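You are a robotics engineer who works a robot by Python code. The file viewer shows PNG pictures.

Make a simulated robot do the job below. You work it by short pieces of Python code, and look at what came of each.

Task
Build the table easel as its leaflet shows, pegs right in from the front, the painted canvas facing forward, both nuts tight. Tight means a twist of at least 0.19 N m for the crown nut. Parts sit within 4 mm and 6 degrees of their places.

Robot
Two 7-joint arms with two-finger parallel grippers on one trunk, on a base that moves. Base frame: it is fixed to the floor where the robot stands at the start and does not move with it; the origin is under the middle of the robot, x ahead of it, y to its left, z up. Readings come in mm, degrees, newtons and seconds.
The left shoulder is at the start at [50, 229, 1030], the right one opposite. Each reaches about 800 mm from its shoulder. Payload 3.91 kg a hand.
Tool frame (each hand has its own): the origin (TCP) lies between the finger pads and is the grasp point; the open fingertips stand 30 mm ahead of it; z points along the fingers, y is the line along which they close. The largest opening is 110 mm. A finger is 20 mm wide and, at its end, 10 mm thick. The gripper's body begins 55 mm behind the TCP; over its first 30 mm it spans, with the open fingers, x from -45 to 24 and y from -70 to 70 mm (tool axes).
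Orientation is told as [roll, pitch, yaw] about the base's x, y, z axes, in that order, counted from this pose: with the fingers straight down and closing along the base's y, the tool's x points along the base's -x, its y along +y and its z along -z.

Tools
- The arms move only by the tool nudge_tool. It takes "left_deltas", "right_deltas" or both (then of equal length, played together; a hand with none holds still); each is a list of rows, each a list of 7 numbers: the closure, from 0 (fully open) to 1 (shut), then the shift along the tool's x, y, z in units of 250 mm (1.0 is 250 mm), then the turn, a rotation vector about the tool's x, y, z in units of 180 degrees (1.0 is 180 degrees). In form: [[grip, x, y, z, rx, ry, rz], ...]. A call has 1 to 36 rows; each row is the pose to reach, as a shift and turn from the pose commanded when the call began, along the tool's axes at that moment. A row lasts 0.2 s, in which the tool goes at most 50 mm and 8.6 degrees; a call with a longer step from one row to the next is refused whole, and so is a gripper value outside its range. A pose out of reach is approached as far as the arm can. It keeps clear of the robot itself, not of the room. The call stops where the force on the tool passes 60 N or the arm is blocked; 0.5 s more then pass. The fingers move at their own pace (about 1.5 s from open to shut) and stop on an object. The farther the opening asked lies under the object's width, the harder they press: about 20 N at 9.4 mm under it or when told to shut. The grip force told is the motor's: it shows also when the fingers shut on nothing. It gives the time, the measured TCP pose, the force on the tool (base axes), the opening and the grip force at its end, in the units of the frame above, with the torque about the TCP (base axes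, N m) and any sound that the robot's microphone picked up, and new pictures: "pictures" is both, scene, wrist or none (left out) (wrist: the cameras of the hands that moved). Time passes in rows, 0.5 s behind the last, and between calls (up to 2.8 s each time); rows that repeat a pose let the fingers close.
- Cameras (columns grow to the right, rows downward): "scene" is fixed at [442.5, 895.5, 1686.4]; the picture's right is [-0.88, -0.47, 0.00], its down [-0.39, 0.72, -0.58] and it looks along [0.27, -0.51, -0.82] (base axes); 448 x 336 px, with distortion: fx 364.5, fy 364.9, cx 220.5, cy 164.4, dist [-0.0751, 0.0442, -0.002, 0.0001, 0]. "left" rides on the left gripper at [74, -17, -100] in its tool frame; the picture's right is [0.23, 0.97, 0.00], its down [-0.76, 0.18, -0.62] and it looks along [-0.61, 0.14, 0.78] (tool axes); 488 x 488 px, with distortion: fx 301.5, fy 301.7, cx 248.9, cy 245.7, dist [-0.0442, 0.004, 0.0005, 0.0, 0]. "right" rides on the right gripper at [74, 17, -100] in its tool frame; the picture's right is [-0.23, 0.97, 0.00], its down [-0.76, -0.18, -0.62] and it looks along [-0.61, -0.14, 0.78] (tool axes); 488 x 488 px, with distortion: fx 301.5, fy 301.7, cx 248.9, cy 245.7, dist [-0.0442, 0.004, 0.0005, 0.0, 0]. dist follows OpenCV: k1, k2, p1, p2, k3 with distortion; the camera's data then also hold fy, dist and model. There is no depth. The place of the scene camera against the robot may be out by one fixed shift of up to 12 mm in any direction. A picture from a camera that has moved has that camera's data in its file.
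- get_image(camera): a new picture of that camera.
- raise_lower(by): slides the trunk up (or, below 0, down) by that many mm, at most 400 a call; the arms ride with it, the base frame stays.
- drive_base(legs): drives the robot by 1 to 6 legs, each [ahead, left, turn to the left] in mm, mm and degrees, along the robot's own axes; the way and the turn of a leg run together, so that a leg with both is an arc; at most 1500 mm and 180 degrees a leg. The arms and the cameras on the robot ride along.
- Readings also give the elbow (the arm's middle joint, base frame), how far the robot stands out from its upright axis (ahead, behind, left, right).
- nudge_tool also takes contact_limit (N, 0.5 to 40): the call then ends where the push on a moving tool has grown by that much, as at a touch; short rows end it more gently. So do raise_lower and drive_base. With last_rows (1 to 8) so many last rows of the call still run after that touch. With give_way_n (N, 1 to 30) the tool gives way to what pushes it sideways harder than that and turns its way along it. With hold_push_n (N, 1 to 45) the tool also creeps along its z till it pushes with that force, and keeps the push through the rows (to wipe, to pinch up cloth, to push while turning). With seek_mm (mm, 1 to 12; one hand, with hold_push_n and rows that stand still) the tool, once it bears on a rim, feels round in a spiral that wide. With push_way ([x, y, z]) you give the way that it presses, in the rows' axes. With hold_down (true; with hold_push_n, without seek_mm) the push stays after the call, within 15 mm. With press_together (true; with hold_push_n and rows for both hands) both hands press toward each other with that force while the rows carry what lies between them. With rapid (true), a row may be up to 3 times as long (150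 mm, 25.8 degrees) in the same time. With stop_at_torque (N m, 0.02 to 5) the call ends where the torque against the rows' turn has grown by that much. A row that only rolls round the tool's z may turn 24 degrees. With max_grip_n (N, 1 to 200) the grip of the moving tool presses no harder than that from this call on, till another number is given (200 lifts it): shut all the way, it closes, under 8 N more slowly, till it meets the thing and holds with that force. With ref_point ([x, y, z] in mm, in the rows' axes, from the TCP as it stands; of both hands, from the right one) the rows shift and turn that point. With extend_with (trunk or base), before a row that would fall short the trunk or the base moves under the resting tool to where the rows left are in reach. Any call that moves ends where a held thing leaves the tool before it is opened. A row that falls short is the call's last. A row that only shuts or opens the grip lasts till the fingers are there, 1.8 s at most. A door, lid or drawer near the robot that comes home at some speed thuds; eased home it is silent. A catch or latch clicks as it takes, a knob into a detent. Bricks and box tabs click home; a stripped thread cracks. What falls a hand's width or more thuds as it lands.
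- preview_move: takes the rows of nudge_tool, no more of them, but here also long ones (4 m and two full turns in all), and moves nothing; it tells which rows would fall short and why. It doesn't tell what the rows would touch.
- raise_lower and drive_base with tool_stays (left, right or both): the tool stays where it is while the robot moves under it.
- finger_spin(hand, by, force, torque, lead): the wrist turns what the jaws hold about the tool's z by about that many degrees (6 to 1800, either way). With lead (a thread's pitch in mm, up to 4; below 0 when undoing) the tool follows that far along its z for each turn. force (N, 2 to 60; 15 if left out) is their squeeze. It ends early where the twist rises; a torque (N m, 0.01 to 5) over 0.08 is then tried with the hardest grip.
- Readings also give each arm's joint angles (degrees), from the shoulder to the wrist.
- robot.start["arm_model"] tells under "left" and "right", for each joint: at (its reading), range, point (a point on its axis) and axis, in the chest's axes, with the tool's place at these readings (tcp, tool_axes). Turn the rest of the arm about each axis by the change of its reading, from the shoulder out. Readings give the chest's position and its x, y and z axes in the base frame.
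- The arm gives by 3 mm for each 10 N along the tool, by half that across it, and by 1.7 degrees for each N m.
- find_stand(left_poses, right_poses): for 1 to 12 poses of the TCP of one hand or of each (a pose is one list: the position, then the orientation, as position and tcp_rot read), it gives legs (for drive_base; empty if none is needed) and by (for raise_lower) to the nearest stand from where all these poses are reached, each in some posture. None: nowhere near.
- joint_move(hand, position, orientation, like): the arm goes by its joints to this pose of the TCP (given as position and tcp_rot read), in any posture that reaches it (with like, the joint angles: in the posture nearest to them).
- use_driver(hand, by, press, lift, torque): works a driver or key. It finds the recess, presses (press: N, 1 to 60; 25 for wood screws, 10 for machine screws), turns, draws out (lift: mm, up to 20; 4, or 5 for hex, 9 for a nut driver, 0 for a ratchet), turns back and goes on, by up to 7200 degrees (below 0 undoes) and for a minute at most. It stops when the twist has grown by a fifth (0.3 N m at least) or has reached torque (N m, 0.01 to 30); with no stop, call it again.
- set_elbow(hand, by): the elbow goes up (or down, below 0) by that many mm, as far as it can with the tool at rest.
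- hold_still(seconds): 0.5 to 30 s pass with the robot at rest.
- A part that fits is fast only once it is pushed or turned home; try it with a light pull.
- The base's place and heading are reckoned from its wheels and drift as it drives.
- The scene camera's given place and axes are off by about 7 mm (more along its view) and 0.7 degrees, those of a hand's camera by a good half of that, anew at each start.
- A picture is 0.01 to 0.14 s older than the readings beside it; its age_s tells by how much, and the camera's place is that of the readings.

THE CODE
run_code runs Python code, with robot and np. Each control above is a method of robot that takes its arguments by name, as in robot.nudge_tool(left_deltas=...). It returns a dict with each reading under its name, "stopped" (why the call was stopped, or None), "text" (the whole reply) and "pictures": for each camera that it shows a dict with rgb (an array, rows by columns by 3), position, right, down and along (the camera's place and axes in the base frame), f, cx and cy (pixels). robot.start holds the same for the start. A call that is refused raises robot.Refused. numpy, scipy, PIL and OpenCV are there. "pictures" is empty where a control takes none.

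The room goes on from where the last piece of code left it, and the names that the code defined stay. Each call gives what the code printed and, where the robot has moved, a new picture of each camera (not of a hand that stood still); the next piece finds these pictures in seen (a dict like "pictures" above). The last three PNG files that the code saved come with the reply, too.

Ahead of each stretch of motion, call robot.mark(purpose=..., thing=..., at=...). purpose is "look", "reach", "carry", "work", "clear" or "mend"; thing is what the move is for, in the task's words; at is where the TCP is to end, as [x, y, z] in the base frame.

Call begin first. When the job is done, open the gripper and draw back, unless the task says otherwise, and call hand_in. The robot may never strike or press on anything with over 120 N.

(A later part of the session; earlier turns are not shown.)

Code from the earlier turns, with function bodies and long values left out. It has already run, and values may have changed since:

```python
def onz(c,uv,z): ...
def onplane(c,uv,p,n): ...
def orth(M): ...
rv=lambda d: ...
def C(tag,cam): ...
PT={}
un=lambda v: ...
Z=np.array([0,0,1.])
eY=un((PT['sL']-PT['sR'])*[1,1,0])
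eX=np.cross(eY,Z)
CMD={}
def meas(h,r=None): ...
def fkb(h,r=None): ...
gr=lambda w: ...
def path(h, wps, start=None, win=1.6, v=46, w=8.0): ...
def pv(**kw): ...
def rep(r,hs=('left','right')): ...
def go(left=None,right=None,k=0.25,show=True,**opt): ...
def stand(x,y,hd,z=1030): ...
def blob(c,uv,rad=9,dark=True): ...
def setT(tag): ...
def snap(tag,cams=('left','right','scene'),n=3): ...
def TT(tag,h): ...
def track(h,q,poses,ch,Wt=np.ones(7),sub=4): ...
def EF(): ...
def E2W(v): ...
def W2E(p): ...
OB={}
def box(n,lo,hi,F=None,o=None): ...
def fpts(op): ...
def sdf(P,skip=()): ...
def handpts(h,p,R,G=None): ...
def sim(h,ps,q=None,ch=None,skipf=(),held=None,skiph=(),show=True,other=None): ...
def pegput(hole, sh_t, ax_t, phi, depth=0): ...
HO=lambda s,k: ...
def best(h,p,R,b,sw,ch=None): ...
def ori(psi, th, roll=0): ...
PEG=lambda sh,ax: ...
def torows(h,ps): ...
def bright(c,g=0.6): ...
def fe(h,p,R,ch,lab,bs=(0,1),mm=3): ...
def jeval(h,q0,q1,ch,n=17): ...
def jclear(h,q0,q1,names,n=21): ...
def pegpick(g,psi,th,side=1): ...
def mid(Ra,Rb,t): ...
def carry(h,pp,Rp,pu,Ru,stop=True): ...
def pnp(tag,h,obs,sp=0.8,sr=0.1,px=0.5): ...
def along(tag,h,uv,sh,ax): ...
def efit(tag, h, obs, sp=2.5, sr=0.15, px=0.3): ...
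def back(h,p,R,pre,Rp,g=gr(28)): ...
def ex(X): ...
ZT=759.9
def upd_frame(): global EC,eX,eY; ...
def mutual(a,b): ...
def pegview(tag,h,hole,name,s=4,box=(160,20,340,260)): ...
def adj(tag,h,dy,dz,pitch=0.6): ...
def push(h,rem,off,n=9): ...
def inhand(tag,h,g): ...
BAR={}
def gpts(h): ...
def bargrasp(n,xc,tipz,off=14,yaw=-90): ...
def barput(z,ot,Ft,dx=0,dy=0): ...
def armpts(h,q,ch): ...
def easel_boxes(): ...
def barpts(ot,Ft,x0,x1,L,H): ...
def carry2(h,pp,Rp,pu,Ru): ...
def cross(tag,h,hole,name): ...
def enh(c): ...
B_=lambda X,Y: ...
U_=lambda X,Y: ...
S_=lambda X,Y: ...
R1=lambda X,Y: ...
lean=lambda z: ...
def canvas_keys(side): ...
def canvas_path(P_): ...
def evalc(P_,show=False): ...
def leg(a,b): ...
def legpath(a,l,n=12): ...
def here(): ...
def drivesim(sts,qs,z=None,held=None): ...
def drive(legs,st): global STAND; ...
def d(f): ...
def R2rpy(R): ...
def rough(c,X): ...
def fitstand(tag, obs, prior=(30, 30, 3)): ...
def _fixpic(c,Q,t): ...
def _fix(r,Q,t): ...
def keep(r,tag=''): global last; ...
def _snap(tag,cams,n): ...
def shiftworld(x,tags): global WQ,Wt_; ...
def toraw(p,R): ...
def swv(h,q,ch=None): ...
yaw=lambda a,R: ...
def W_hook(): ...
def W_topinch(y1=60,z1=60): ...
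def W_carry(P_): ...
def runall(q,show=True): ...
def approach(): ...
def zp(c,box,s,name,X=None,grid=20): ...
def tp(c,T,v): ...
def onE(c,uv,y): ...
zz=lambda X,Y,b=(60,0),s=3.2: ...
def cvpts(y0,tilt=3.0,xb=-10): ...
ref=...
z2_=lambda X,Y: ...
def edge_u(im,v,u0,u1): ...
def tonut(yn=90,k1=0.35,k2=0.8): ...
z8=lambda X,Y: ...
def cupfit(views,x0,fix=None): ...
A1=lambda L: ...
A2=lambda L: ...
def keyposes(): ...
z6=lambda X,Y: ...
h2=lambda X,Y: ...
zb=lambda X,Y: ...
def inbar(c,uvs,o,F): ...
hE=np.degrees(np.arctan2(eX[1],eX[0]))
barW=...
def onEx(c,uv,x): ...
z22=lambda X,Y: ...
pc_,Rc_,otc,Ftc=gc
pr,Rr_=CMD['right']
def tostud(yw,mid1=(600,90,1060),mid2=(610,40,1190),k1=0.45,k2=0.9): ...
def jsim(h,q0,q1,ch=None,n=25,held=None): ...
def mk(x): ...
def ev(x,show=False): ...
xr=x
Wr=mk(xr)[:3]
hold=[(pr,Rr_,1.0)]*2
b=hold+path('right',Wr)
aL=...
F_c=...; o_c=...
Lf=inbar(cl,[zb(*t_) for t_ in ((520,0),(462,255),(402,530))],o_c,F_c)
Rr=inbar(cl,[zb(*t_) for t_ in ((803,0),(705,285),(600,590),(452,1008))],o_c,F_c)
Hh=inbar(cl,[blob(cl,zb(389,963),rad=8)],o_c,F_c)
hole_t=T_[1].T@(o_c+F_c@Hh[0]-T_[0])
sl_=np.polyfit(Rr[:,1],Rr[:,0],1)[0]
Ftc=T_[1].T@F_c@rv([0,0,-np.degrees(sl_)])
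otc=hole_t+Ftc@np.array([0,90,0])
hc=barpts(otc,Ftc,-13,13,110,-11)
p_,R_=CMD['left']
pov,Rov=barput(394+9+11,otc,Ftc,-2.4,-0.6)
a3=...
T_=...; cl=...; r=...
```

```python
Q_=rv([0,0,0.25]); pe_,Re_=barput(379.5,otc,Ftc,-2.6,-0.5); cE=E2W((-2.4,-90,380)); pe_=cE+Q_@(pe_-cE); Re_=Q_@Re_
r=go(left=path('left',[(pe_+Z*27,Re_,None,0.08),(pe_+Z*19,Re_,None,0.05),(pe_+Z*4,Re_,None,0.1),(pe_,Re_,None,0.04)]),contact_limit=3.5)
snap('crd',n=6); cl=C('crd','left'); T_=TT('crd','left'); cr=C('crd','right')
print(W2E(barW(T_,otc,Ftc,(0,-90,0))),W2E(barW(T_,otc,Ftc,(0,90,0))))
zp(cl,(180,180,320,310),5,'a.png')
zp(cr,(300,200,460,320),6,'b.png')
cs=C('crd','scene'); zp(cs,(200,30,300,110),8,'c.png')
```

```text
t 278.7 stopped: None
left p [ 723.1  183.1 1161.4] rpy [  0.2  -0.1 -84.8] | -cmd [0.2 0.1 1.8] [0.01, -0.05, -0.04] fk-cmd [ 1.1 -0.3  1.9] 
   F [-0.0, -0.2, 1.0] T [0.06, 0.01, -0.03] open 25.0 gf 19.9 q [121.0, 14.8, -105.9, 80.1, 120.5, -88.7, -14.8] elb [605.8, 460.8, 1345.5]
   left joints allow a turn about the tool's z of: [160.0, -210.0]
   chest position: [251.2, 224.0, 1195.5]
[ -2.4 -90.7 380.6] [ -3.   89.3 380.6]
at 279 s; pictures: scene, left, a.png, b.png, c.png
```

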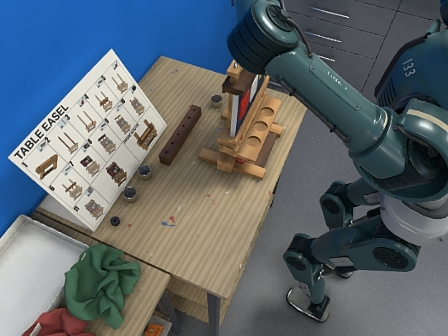

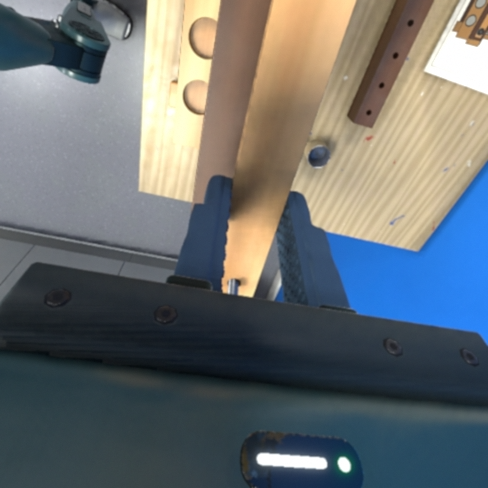

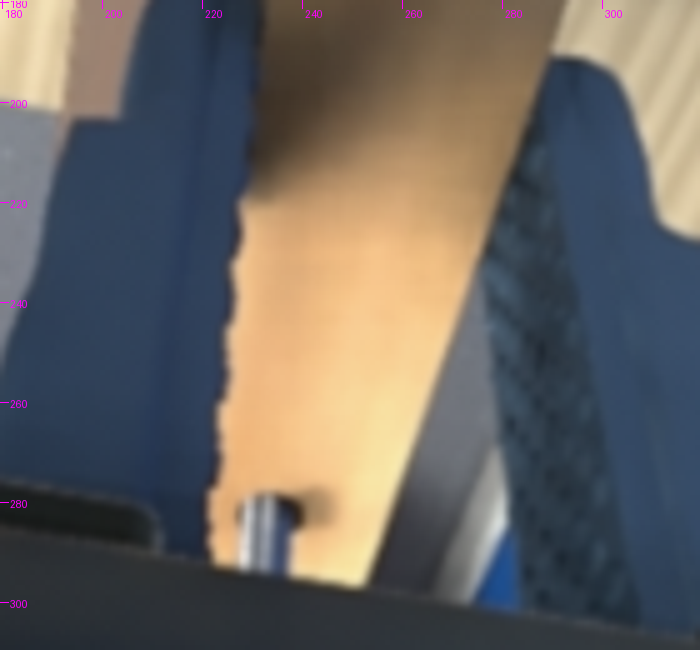

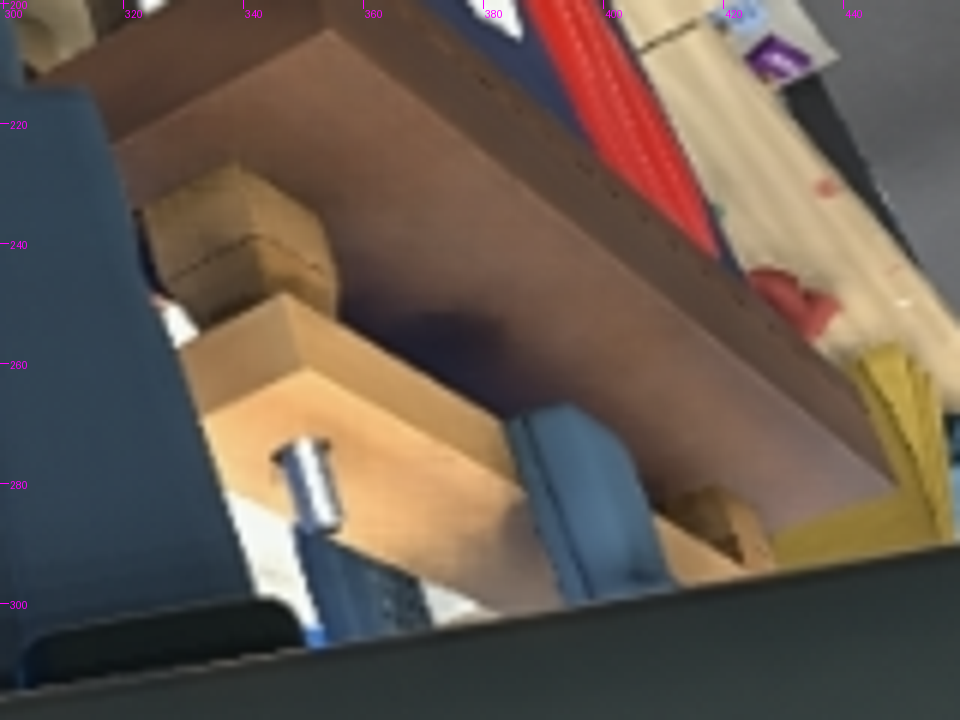

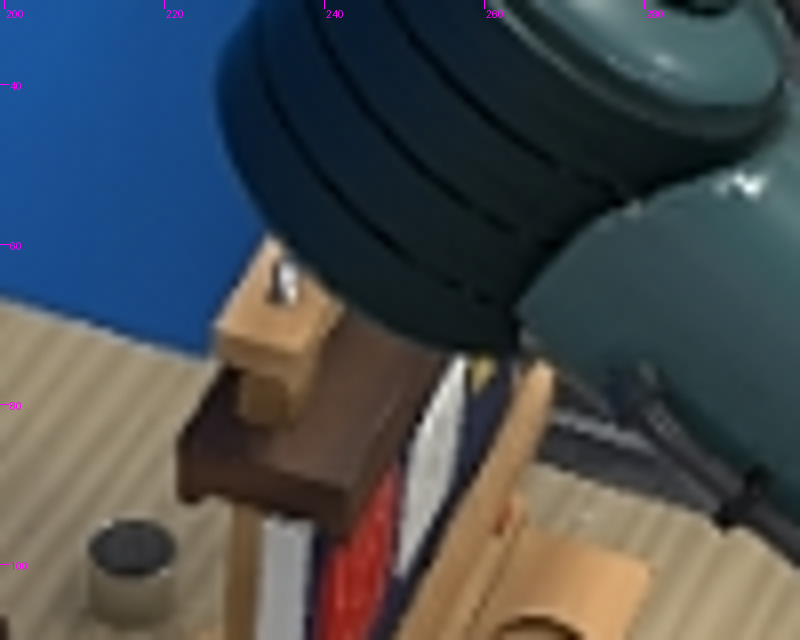

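```python
OB.pop('crown',None); box('crownOn',(-16,-111,370),(11,110,381))
p_,R_=CMD['left']
aL=path('left',[(p_,R_,gr(40),-1.5),(p_+Z*35,R_,None,0.6),(p_+Z*50+eY*60,R_),(np.array([715,420,1185.]),R_),(np.array([700,550,1040.]),R_)])
nutT=np.array([-1.6,0,31.6]); Rn=ori(81,0); stR=E2W((-2.4,-90.6,394)); pn1=stR+Z*26-Rn@nutT
pr,Rr_=CMD['right']
b=[(pr,Rr_,1.0)]*6+path('right',[(pn1+np.array([0,-45,4]),mid(Rr_,Rn,0.8),None,0.7),(pn1,Rn,None,0.35)])
sL=sim('left',aL[4:]); sR=sim('right',b); print(mutual(aL,b),len(aL),len(b))
r=pv(left=aL,right=b)
if 'every row' in r['text']:
    robot.mark(purpose='carry',thing='first nut',at=toraw(stR-Rn@nutT,Rn)[0])
    r=go(left=aL,right=b); snap('n1o',n=6); cr=C('n1o','right'); T_=TT('n1o','right')
    zp(cr,(190,110,310,250),7,'a.png',[stR,stR-13*Z,T_[0]+T_[1]@nutT])
    cs=C('n1o','scene'); zp(cs,(200,0,300,110),8,'c.png',[stR])
```

```text
left 10 rows err 0.0 margin 17 (j6 row 4) arm (203.0, 'crownOn', 6, 6) hand (95.7, 'stL', 138, 3) fing (19.0, 'stL', 0, 2) held None qend [122, 78, -119, 110, 96, -89, -45]
right 15 rows err 0.0 margin 15 (j6 row 14) arm (213.6, 'stR', 8, 14) hand (111.6, 'stR', 66, 14) fing (26.9, 'stR', 0, 14) held None qend [118, 9, -95, 67, 116, -100, -31]
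110.0 14 15
15 rows: every row is in reach
t 282.1 stopped: None
left p [ 701.5  550.2 1037.3] rpy [  0.1  -0.1 -84.8] | -cmd [ 1.5  0.2 -2.7] [-0.01, 0.06, -0.03] fk-cmd [ 1.1  0.  -2.4] 
   F [-0.1, 0.0, -0.2] T [-0.02, 0.0, 0.02] open 40.2 gf 0.1 q [119.5, 78.0, -117.5, 109.8, 96.0, -89.2, -45.3] elb [456.2, 725.6, 1228.2]
right p [ 728.2  130.6 1210.4] rpy [ 0.   0.1 81. ] | -cmd [ 0.8 -1.  -1.1] [-0.1, 0.02, 0.02] fk-cmd [ 0.2  0.1 -0.8] 
   F [0.1, -0.1, -0.6] T [0.01, -0.02, 0.0] open 24.0 gf 20.1 q [117.6, 9.2, -94.4, 67.6, 115.3, -100.3, -30.7] elb [526.7, -84.1, 1335.6]
   left joints allow a turn about the tool's z of: [120.0, -210.0]
   right joints allow a turn about the tool's z of: [220.0, -140.0]
   chest position: [250.8, 225.1, 1196.6]
at 282 s; pictures: scene, right, left, a.png, c.png
```

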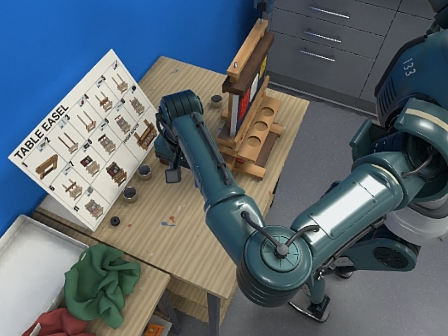

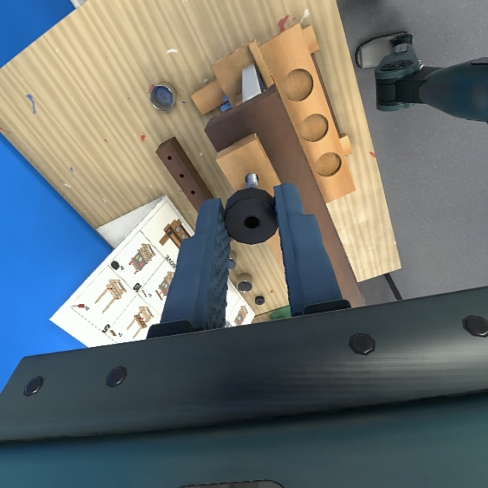

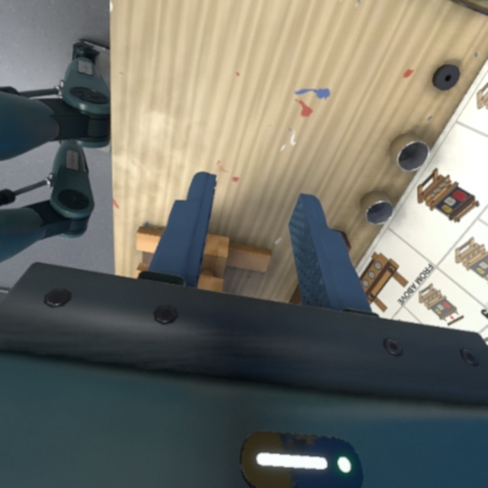

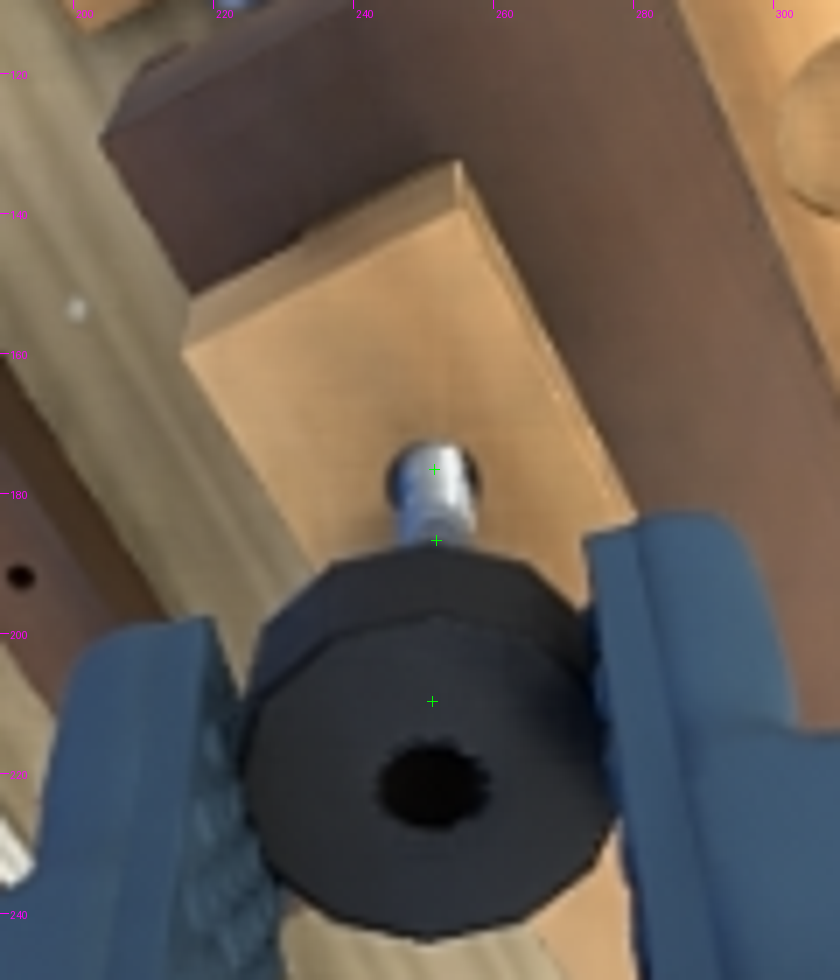

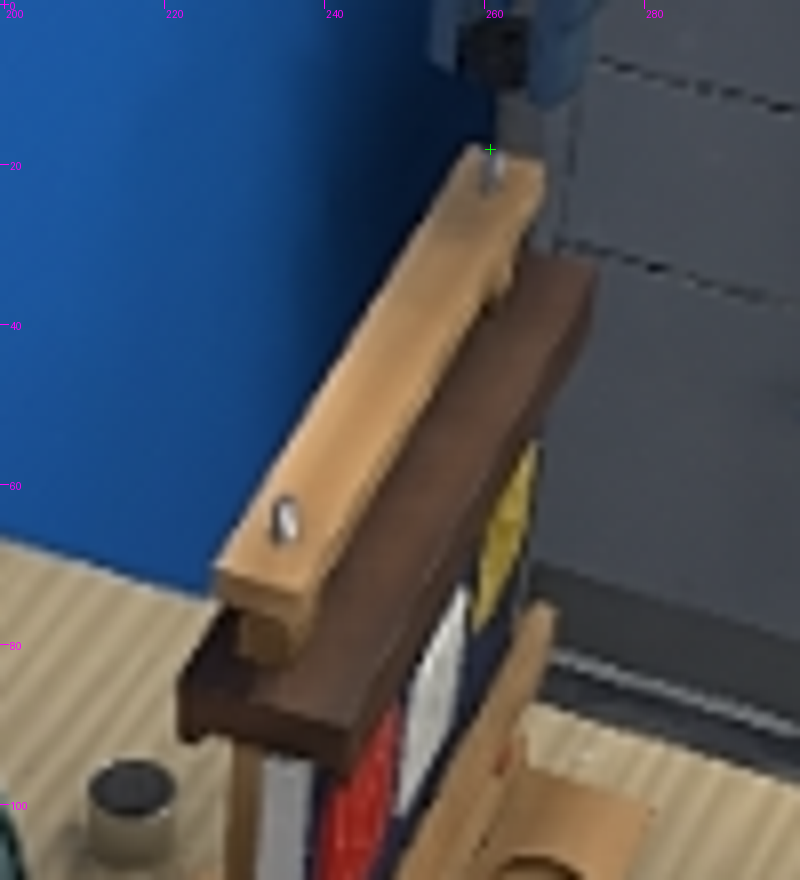

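```python
z7=lambda X,Y:zz(X,Y,(190,110),7)
def intool(c,T,uv,z): return T[1].T@(onplane(c,uv,T[0]+T[1][:,2]*z,T[1][:,2])-T[0])
print('TCP E',W2E(T_[0]))
for z_ in (68,69.5,71):
    A_=intool(cr,T_,z7(182,353),z_); B_=intool(cr,T_,z7(467,207),z_)
    print(z_,'crown w',np.linalg.norm(A_-B_).round(2),'hole',intool(cr,T_,z7(434,484),z_).round(2),'stud base',intool(cr,T_,z7(436,477),z_).round(2),'tip',intool(cr,T_,z7(436,539),z_-13).round(2))
for z_ in (18.6,19.6,20.6):
    c_=intool(cr,T_,z7(434,786),z_); print(z_,c_.round(2),[np.linalg.norm(intool(cr,T_,z7(*t_),z_)-c_).round(2) for t_ in ((438,612),(428,942),(333,635),(520,920),(330,920),(532,637))])
```

```text
TCP E [ -2.2 -92.6 450.4]
68 crown w 25.92 hole [-2.6  0.5 68. ] stud base [-2.   0.8 68. ] tip [-1.1  0.8 55. ]
69.5 crown w 26.16 hole [-3.3  0.4 69.5] stud base [-2.7  0.7 69.5] tip [-1.8  0.7 56.5]
71 crown w 26.4 hole [-4.   0.2 71. ] stud base [-3.4  0.6 71. ] tip [-2.6  0.5 58. ]
18.6 [-0.1  0.3 18.6] [np.float64(12.93), np.float64(13.0), np.float64(13.0), np.float64(12.63), np.float64(13.12), np.float64(12.68)]
19.6 [-0.7  0.1 19.6] [np.float64(13.05), np.float64(13.12), np.float64(13.11), np.float64(12.74), np.float64(13.23), np.float64(12.79)]
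20.6 [-1.4  0.  20.6] [np.float64(13.16), np.float64(13.23), np.float64(13.23), np.float64(12.85), np.float64(13.34), np.float64(12.9)]
at 282 s; pictures: none, as the robot has not moved
```

```python
p_,R_=CMD['right']; dlt=R_@np.array([-0.9,0.6,0])
r=go(right=path('right',[(p_+dlt-Z*20,R_,None,0.12),(p_+dlt-Z*31,R_,None,0.03)]),contact_limit=3,k=0)
snap('n1t',n=6); cr=C('n1t','right'); T_=TT('n1t','right'); print('TCP E',W2E(T_[0]))
zp(cr,(190,130,310,270),7,'a.png')
cs=C('n1t','scene'); zp(cs,(235,0,285,45),16,'c.png',[stR])
```

```text
t 285.2 stopped: None
right p [ 727.5  133.1 1179.1] rpy [ 0.  0. 81.] | -cmd [ 0.3  0.6 -1.2] [0.01, 0.0, 0.0] fk-cmd [-0.1 -0.1  0.4] 
   F [1.0, 0.3, 0.3] T [0.03, 0.02, 0.0] open 24.0 gf 19.5 q [115.6, 10.5, -96.2, 71.7, 114.3, -96.5, -29.0] elb [530.2, -90.0, 1326.9]
   right joints allow a turn about the tool's z of: [220.0, -140.0]
   chest position: [250.6, 225.2, 1196.6]
TCP E [ -2.8 -91.2 419.9]
at 285 s; pictures: scene, right, a.png, c.png
```

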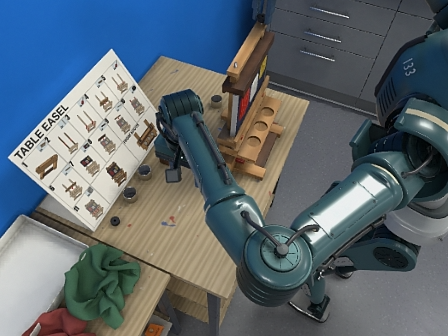

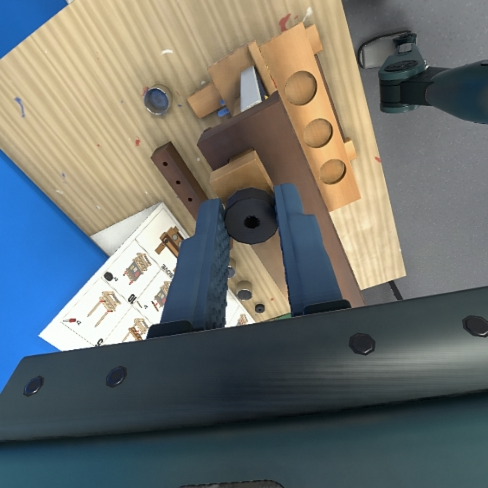

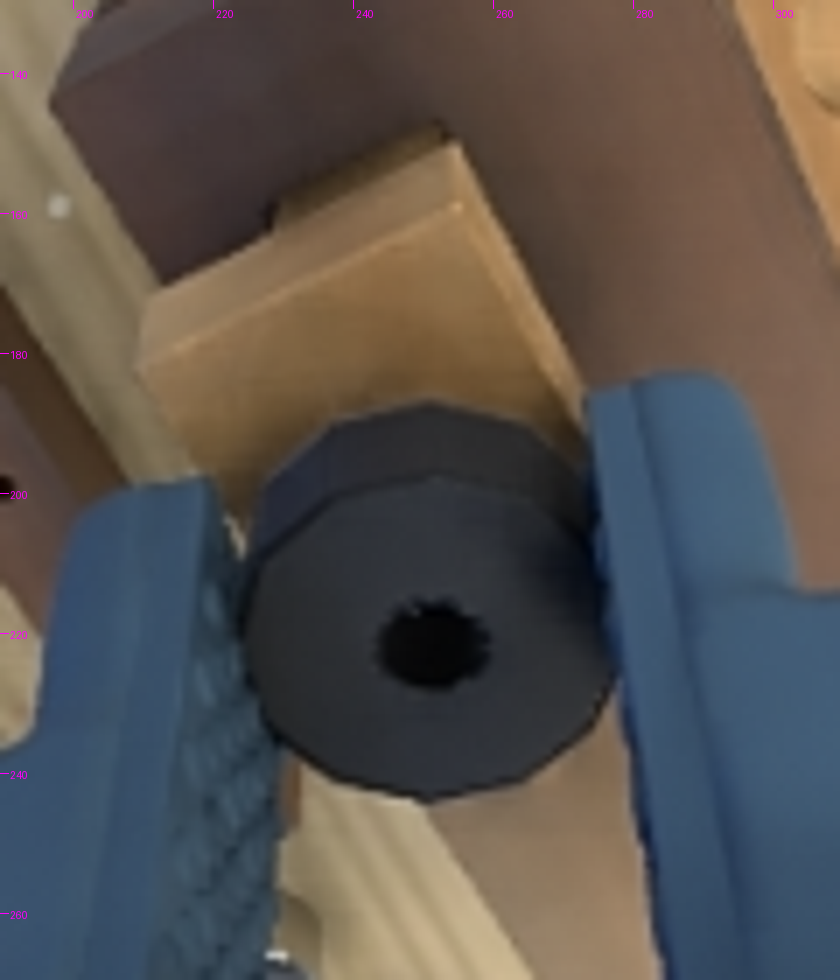

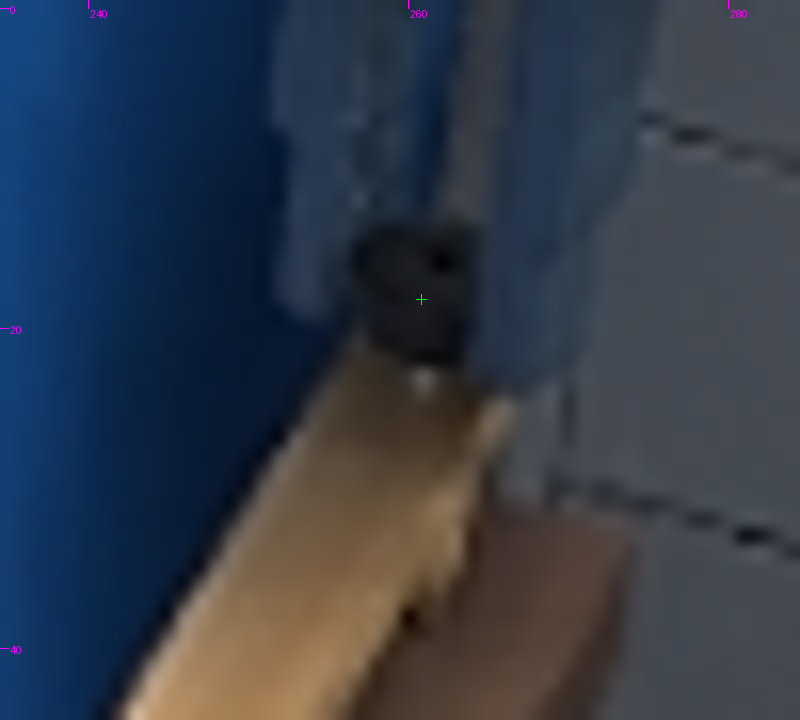

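```python
p_,R_=CMD['right']
r=go(right=[(p_-Z*k_,R_,1.0) for k_ in np.arange(0.8,7.3,0.8)],contact_limit=3,k=0)
snap('n1u',n=6); cr=C('n1u','right'); T_=TT('n1u','right'); print('TCP E',W2E(T_[0]),W2E(CMD['right'][0]))
zp(cr,(190,130,310,270),7,'a.png')
```

```text
t 286.2 stopped: stopped in row 3 (right hand): the force on the tool changed by as much as was asked; the commanded pose now lies on the row's line, as far along as the tool got
right p [ 727.   132.1 1177.9] rpy [ 0.  0. 81.] | -cmd [-0.1 -0.4  4.8] [0.01, 0.0, 0.0] fk-cmd [0.  0.2 5.8] 
   F [0.2, -0.3, 0.9] T [0.03, -0.01, 0.01] open 24.0 gf 19.9 q [115.4, 10.5, -96.2, 71.8, 114.2, -96.4, -28.9] elb [531.3, -91.0, 1326.9]
   right joints allow a turn about the tool's z of: [220.0, -140.0]
   chest position: [250.7, 225.2, 1196.6]
   stopped in row 3 (right hand): the force on the tool changed by as much as was asked; the commanded pose now lies on the row's line, as far along as the tool got
TCP E [ -3.1 -90.8 418.6] [ -3.1 -91.4 418.5]
at 286 s; pictures: scene, a.png
```

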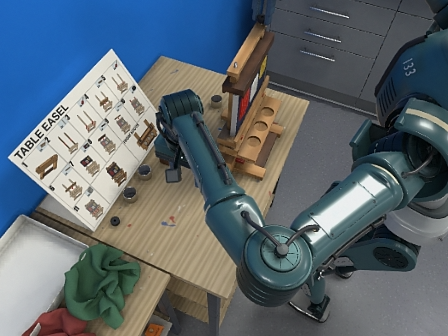

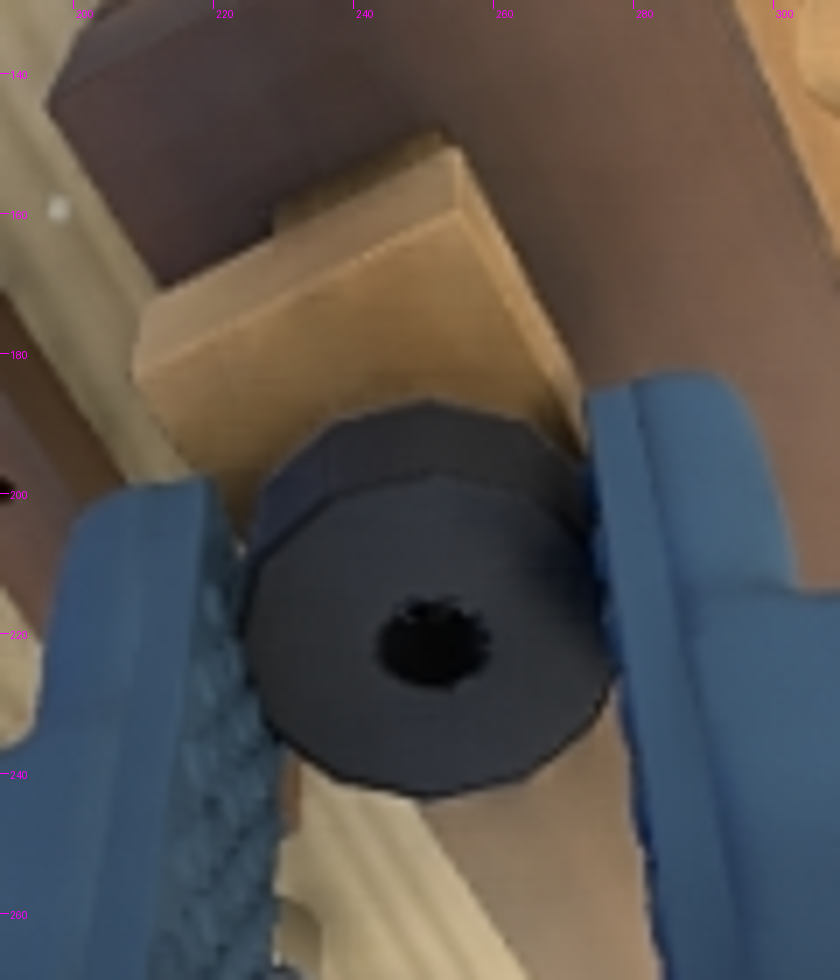

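```python
p_,R_=CMD['right']; pc2=p_+R_@np.array([-1.1,0.1,0])+Z*0.3
robot.mark(purpose='work',thing='first nut: screw it down tight',at=toraw(pc2-Z*6,R_)[0])
r=go(right=[(p_,R_,gr(31)),(pc2,R_,gr(31))],k=0,show=False)
def resync(h):
    p,R=meas(h); p2,R2=fkb(h); CMD[h]=((p+p2)/2,orth(R+R2))
r=keep(robot.finger_spin(hand='right',by=720,force=12,torque=0.26,lead=1.0)); resync('right'); rep(r,('right',))
snap('n1s',n=6); cr=C('n1s','right'); T_=TT('n1s','right'); print('TCP E',W2E(T_[0]))
zp(cr,(190,130,310,270),7,'a.png')
cs=C('n1s','scene'); zp(cs,(235,0,285,45),16,'c.png',[stR])
```

```text
t 325.5 stopped: None
right p [ 727.1  133.9 1178. ] rpy [  0.3   0.9 -95.7] | -cmd [ 0.4 -0.1 -0.1] [-0.0, 0.02, -0.01] fk-cmd [-0.4  0.1  0.1] 
   F [0.1, -0.1, -0.7] T [-0.0, -0.01, 0.02] open 37.7 gf 0.1 q [96.4, 7.8, -65.5, 72.3, 88.6, -115.1, 152.0] elb [558.2, -84.0, 1238.0]
   chest position: [250.4, 225.5, 1194.1]
   fingers rolled: 720.0
   strokes: 5
TCP E [ -2.7 -89.8 418.3]
at 326 s; pictures: scene, right, a.png, c.png
```

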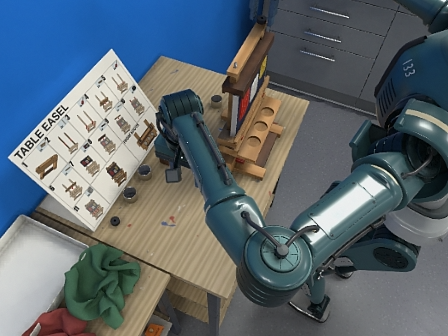

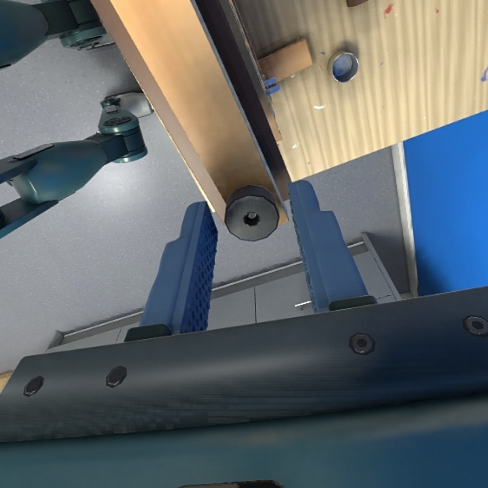

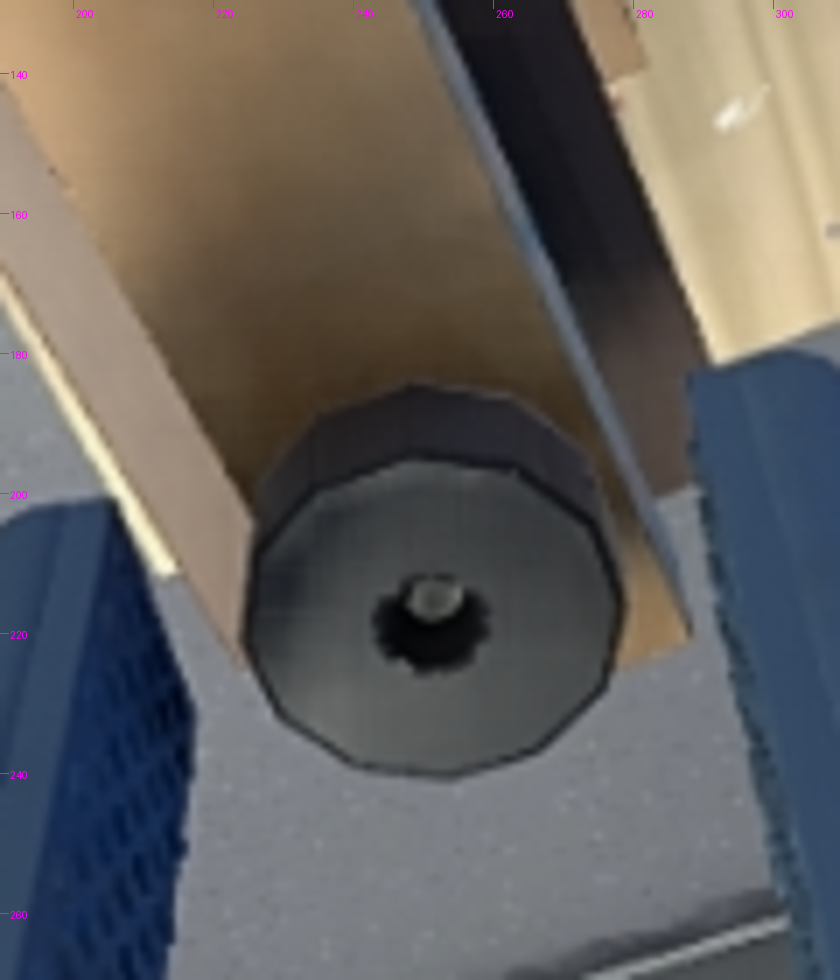

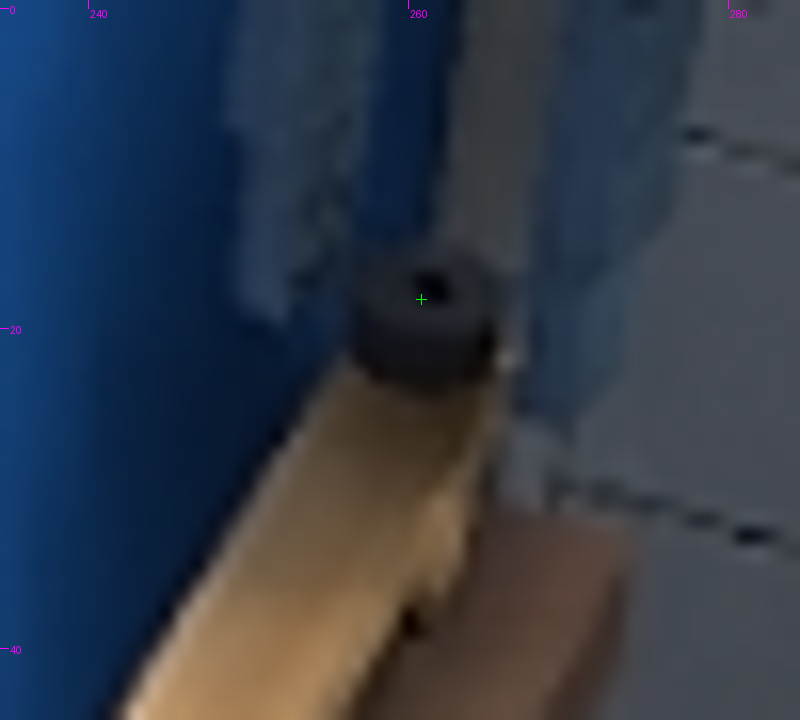

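```python
r=keep(robot.set_elbow(hand='right',by=65)); resync('right'); rep(r,('right',))
snap('n1v',n=6); cr=C('n1v','right'); T_=TT('n1v','right'); print('TCP E',W2E(T_[0]),R2rpy(T_[1]))
zp(cr,(190,130,310,270),7,'a.png')
```

```text
t 326.8 stopped: None
right p [ 727.4  133.8 1177.8] rpy [  0.3   0.8 -95.8] | -cmd [ 0.1  0.1 -0.1] [-0.05, 0.03, 0.06] fk-cmd [-0.1 -0.1  0.1] 
   F [-0.2, 1.6, 0.2] T [-0.03, 0.03, 0.0] open 37.7 gf 0.1 q [110.5, 11.1, -88.1, 72.2, 107.8, -100.5, 149.9] elb [537.7, -96.9, 1302.3]
   chest position: [250.5, 225.5, 1194.0]
TCP E [ -2.4 -90.1 418.1] [  0.3   0.9 -95.8]
at 327 s; pictures: scene, a.png
```

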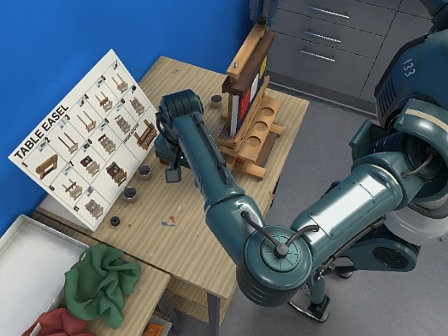

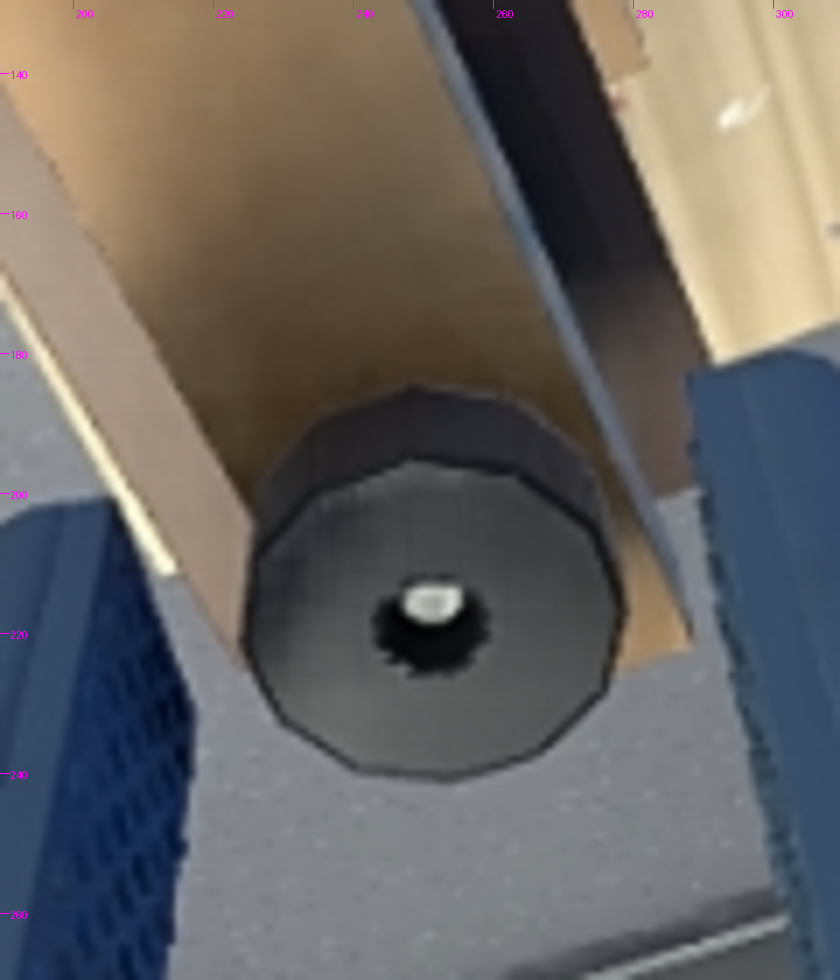

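```python
z7b=lambda X,Y:zz(X,Y,(190,130),7)
def width(c,T,e1,e2,z):
    A_=[intool(c,T,u,z) for u in e1]; B_=[intool(c,T,u,z) for u in e2]; d_=un(A_[1]-A_[0]); n_=np.cross(d_,[0,0,1]); return [round(abs((b_-A_[0])@n_),2) for b_ in B_], round(float(np.mean([((b_+A_[0])/2)@n_ for b_ in B_])),2)
for z_ in (34,36,38): print(z_,width(cr,T_,[z7b(0,83),z7b(254,512)],[z7b(411,0),z7b(560,350),z7b(676,612)],z_))
rim=((418,460),(516,472),(590,530),(628,612),(611,692),(545,757),(447,783),(354,772),(280,723),(243,645),(257,558),(322,492))
for z_ in (18,19.5,21):
    P_=np.array([intool(cr,T_,z7b(*t_),z_) for t_ in rim]); print(z_,P_.mean(0).round(2),np.linalg.norm(P_-P_.mean(0),axis=1).mean().round(2))
cu=C('n1u','right'); Tu=TT('n1u','right')
for z_ in (36,37.5,39): print('before',z_,np.linalg.norm(intool(cu,Tu,z7b(134,372),z_)-intool(cu,Tu,z7b(460,212),z_)).round(2))
```

```text
34 ([np.float64(25.29), np.float64(24.5), np.float64(24.13)], 1.71)
36 ([np.float64(25.67), np.float64(24.88), np.float64(24.5)], 1.26)
38 ([np.float64(26.06), np.float64(25.25), np.float64(24.87)], 0.81)
18 [ 1.6  0.7 18. ] 12.59
19.5 [ 0.6  0.5 19.5] 12.75
21 [-0.3  0.3 21. ] 12.91
before 36 25.08
before 37.5 25.36
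before 39 25.64
at 327 s; pictures: none, as the robot has not moved
```

```python
p_,R_=CMD['right']; Ru=ori(R2rpy(R_)[2],0); pu=p_+R_@np.array([-0.2,0.3,22])-Ru@np.array([0,0,22])-Z*0.8
r=go(right=[(pu,Ru,gr(37.7))],k=0,show=False)
r=keep(robot.finger_spin(hand='right',by=1800,force=12,torque=0.26,lead=1.0)); resync('right'); rep(r,('right',))
snap('n1w',n=6); cr=C('n1w','right'); T_=TT('n1w','right'); print('TCP E',W2E(T_[0]))
zp(cr,(190,130,310,270),7,'a.png')
cs=C('n1w','scene'); zp(cs,(235,0,285,45),16,'c.png',[stR])
```

```text
t 403.0 stopped: the twist at the wrist rose to the torque asked for
right p [ 727.4  134.5 1176.1] rpy [  0.4   0.7 -41.9] | -cmd [-0.   0.1  0.5] [0.09, -0.07, -0.05] fk-cmd [ 0.  -0.1 -0.5] 
   F [-0.4, 0.3, -0.4] T [-0.05, -0.02, -0.04] open 37.4 gf 0.1 q [95.4, 7.0, -64.4, 71.4, 87.4, -116.3, 97.7] elb [562.0, -78.8, 1231.4]
   chest position: [250.4, 225.5, 1194.2]
   fingers rolled: 1021.0
   strokes: 8
   stopped: the twist at the wrist rose to the torque asked for
TCP E [ -2.3 -89.6 415.7]
at 403 s; pictures: scene, right, a.png, c.png
```

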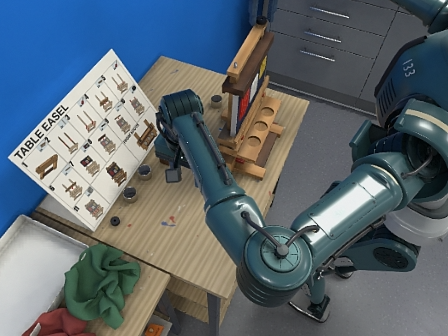

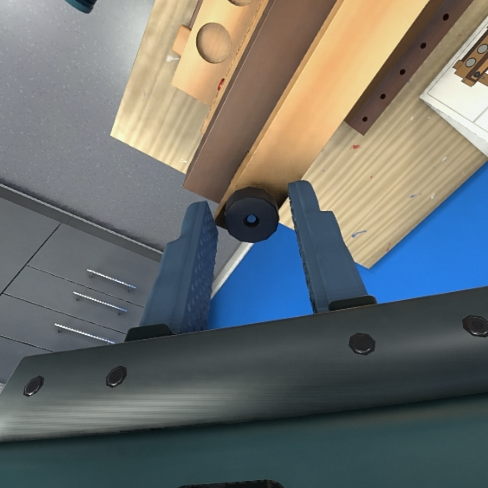

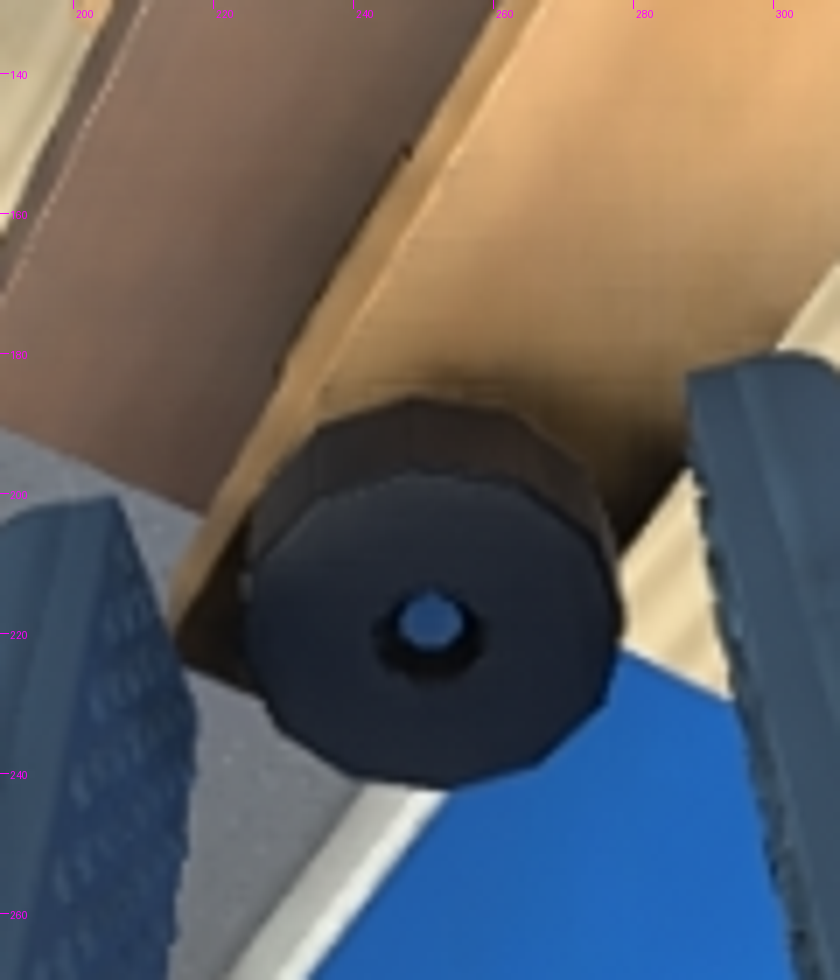

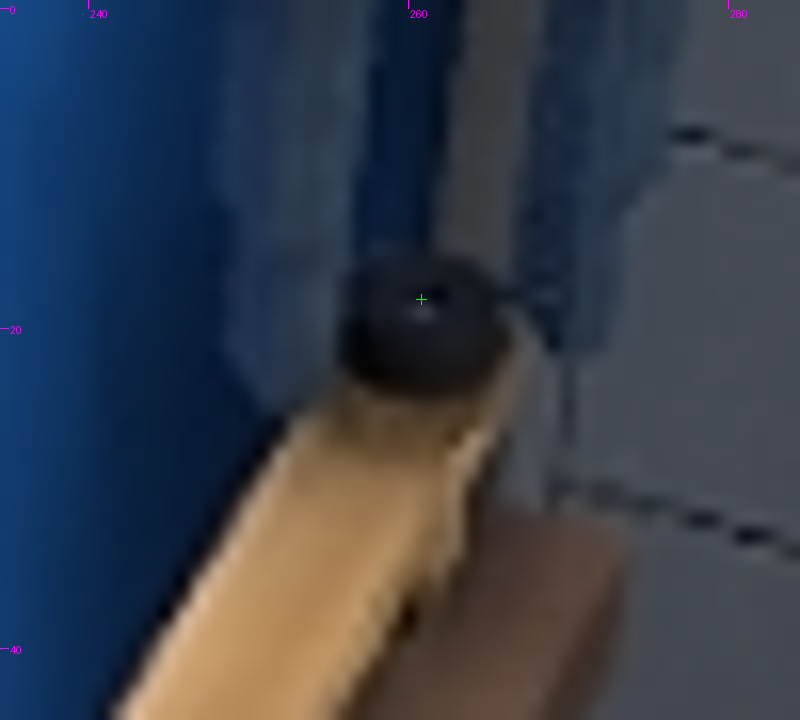

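```python
snap('lv',cams=('left',),n=8); cl=C('lv','left')
zp(cl,(345,50,475,240),6,'a.png',[PT['nut2'],PT['cupC'],np.array([915,470,ZT+32])])
```

```text
at 403 s; pictures: a.png
```

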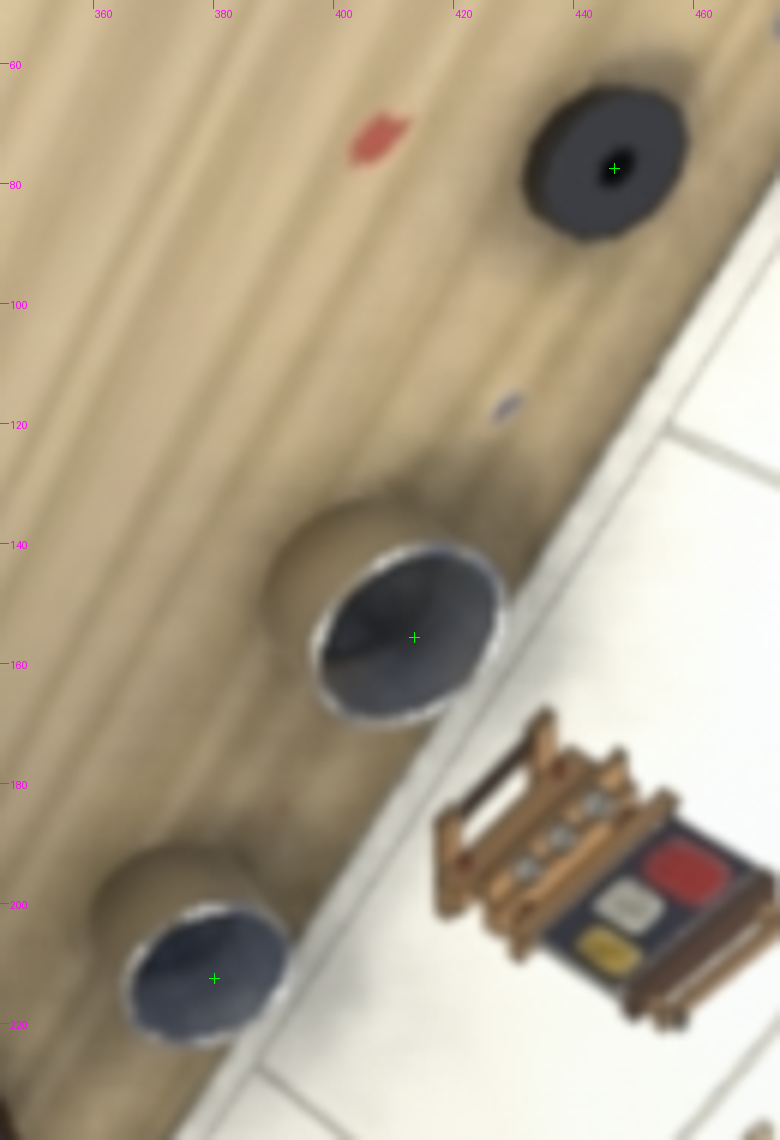

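```python
z6b=lambda X,Y:zz(X,Y,(345,50),6)
PT['cupB']=onz(cl,z6b(207,976),ZT+32)+PT['cupC']-onz(cl,z6b(409,637),ZT+32); print(PT['cupB'],[onz(cl,z6b(*t_),ZT).round() for t_ in ((780,175),(540,560),(175,1140))])
OB.pop('cupBC',None)
for k in ('cupB','cupC'): box(k,(-19,-19,0),(19,19,32),np.eye(3),np.r_[PT[k][:2],ZT])
def cupgrasp(top,psi,th,dz=-9,ahead=18):   # pad point 'ahead' mm before the TCP goes dz under the rim's centre
    R=ori(psi,th); return top+Z*dz-R[:,2]*ahead,R
REC={k:E2W((-62,y_,106+32)) for k,y_ in (('A',-62),('B',0),('C',62))}
for st in ((230,390,-30,1195),(232,360,-32,1195),(228,420,-25,1195)):
    print(st); ch=stand(*st)
    for yw in (0,-45,-86): fe('left',np.r_[PT['nut2'][:2],ZT+31.5],ori(yw,0),ch,'nut2 %d'%yw)
    for yw in (0,-45,-86): fe('left',E2W((-3,90,450)),ori(yw,0),ch,'stud %d'%yw)
    for k in 'BC':
        fe('left',*cupgrasp(PT['cup'+k],-10,35),ch,'pick '+k); fe('left',*cupgrasp(REC[k],hE,35),ch,'put '+k)
    fe('right',*cupgrasp(REC['A'],hE,35),ch,'put A')
```

```text
[914.1 470.4 791.9] [array([939., 649., 760.]), array([944., 571., 760.]), array([956., 409., 760.])]
(230, 390, -30, 1195)
   nut2 0 q4=54 b0[(50, 140)][-118, 79, -162] b1[(-10, 140)][62, -79, 18]
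   nut2 -45 q4=54 b0[(25, 140)][-118, 79, 153] b1[(-10, 140)][62, -79, -27]
   nut2 -86 q4=54 b0[(25, 140)][-118, 79, 112] b1[(-10, 140)][62, -79, -68]
   stud 0 q4=90 b0[(85, 140)][-73, 111, -92] b1[(85, 140)][107, -111, 88]
   stud -45 q4=90 b0[(85, 140)][-73, 111, -137] b1[(85, 140)][107, -111, 43]
   stud -86 q4=90 b0[(125, 140)][-47, 87, 168] b1[(85, 140)][107, -111, 2]
   pick B q4=83 b0[(45, 135)][-151, 55, -129] b1[(-10, 135)][29, -55, 51]
   put B q4=103 b0[(-10, 10), (65, 150)][-149, 110, -66] b1[(-10, 10), (65, 150)][31, -110, 114]
   pick C q4=87 b0[(35, 130)][-147, 52, -141] b1[(-10, 130)][33, -52, 39]
   put C q4=116 b0[(-10, 5), (75, 145)][-147, 110, -61] b1[(-10, 5), (75, 145)][33, -110, 119]
   put A q4=102 b0[(30, 140)][-141, 67, -136] b1[(-10, 140)][39, -67, 44]
(232, 360, -32, 1195)
   nut2 0 q4=55 b0[(60, 140)][-118, 79, -166] b1[(-10, 140)][62, -79, 14]
   nut2 -45 q4=55 b0[(25, 140)][-118, 79, 149] b1[(-10, 140)][62, -79, -31]
   nut2 -86 q4=55 b0[(25, 140)][-118, 79, 108] b1[(-10, 140)][62, -79, -72]
   stud 0 q4=97 b0[(85, 135)][-70, 111, -91] b1[(85, 135)][110, -111, 89]
   stud -45 q4=97 b0[(85, 135)][-70, 111, -136] b1[(85, 135)][110, -111, 44]
   stud -86 q4=97 b0[(125, 135)][-46, 85, 167] b1[(85, 135)][110, -111, 3]
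   pick B q4=87 b0[(40, 130)][-150, 54, -133] b1[(-10, 130)][30, -54, 47]
   put B q4=111 b0[(-10, 5), (70, 145)][-150, 112, -64] b1[(-10, 5), (70, 145)][30, -112, 116]
   pick C q4=88 b0[(40, 130)][-145, 50, -146] b1[(-10, 130)][35, -50, 34]
   put C q4=123 b0[(-10, 5), (75, 140)][-148, 111, -59] b1[(-10, 5), (75, 140)][32, -111, 121]
   put A q4=101 b0[(30, 145)][-142, 68, -132] b1[(-10, 145)][38, -68, 48]
(228, 420, -25, 1195)
   nut2 0 q4=48 b0[(40, 140)][-117, 78, -160] b1[(-10, 140)][63, -78, 20]
   nut2 -45 q4=48 b0[(25, 140)][-117, 78, 155] b1[(-10, 140)][63, -78, -25]
   nut2 -86 q4=48 b0[(25, 140)][-117, 78, 114] b1[(-10, 140)][63, -78, -66]
   stud 0 q4=79 b0[(85, 150)][-77, 112, -95] b1[(85, 150)][103, -112, 85]
   stud -45 q4=79 b0[(85, 150)][-77, 112, -140] b1[(85, 150)][103, -112, 40]
   stud -86 q4=79 b0[(125, 150)][-48, 89, 167] b1[(85, 150)][103, -112, -1]
   pick B q4=76 b0[(50, 135)][-151, 55, -127] b1[(-10, 135)][29, -55, 53]
   put B q4=91 b0[(0, 15), (60, 150)][-149, 106, -70] b1[(0, 30), (45, 150)][31, -106, 110]
   pick C q4=82 b0[(35, 135)][-148, 52, -136] b1[(-10, 135)][32, -52, 44]
   put C q4=105 b0[(-10, 10), (65, 150)][-150, 109, -68] b1[(-10, 10), (65, 150)][30, -109, 112]
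   put A q4=106 b0[(30, 135)][-140, 66, -138] b1[(-10, 135)][40, -66, 42]
at 403 s; pictures: none, as the robot has not moved
```

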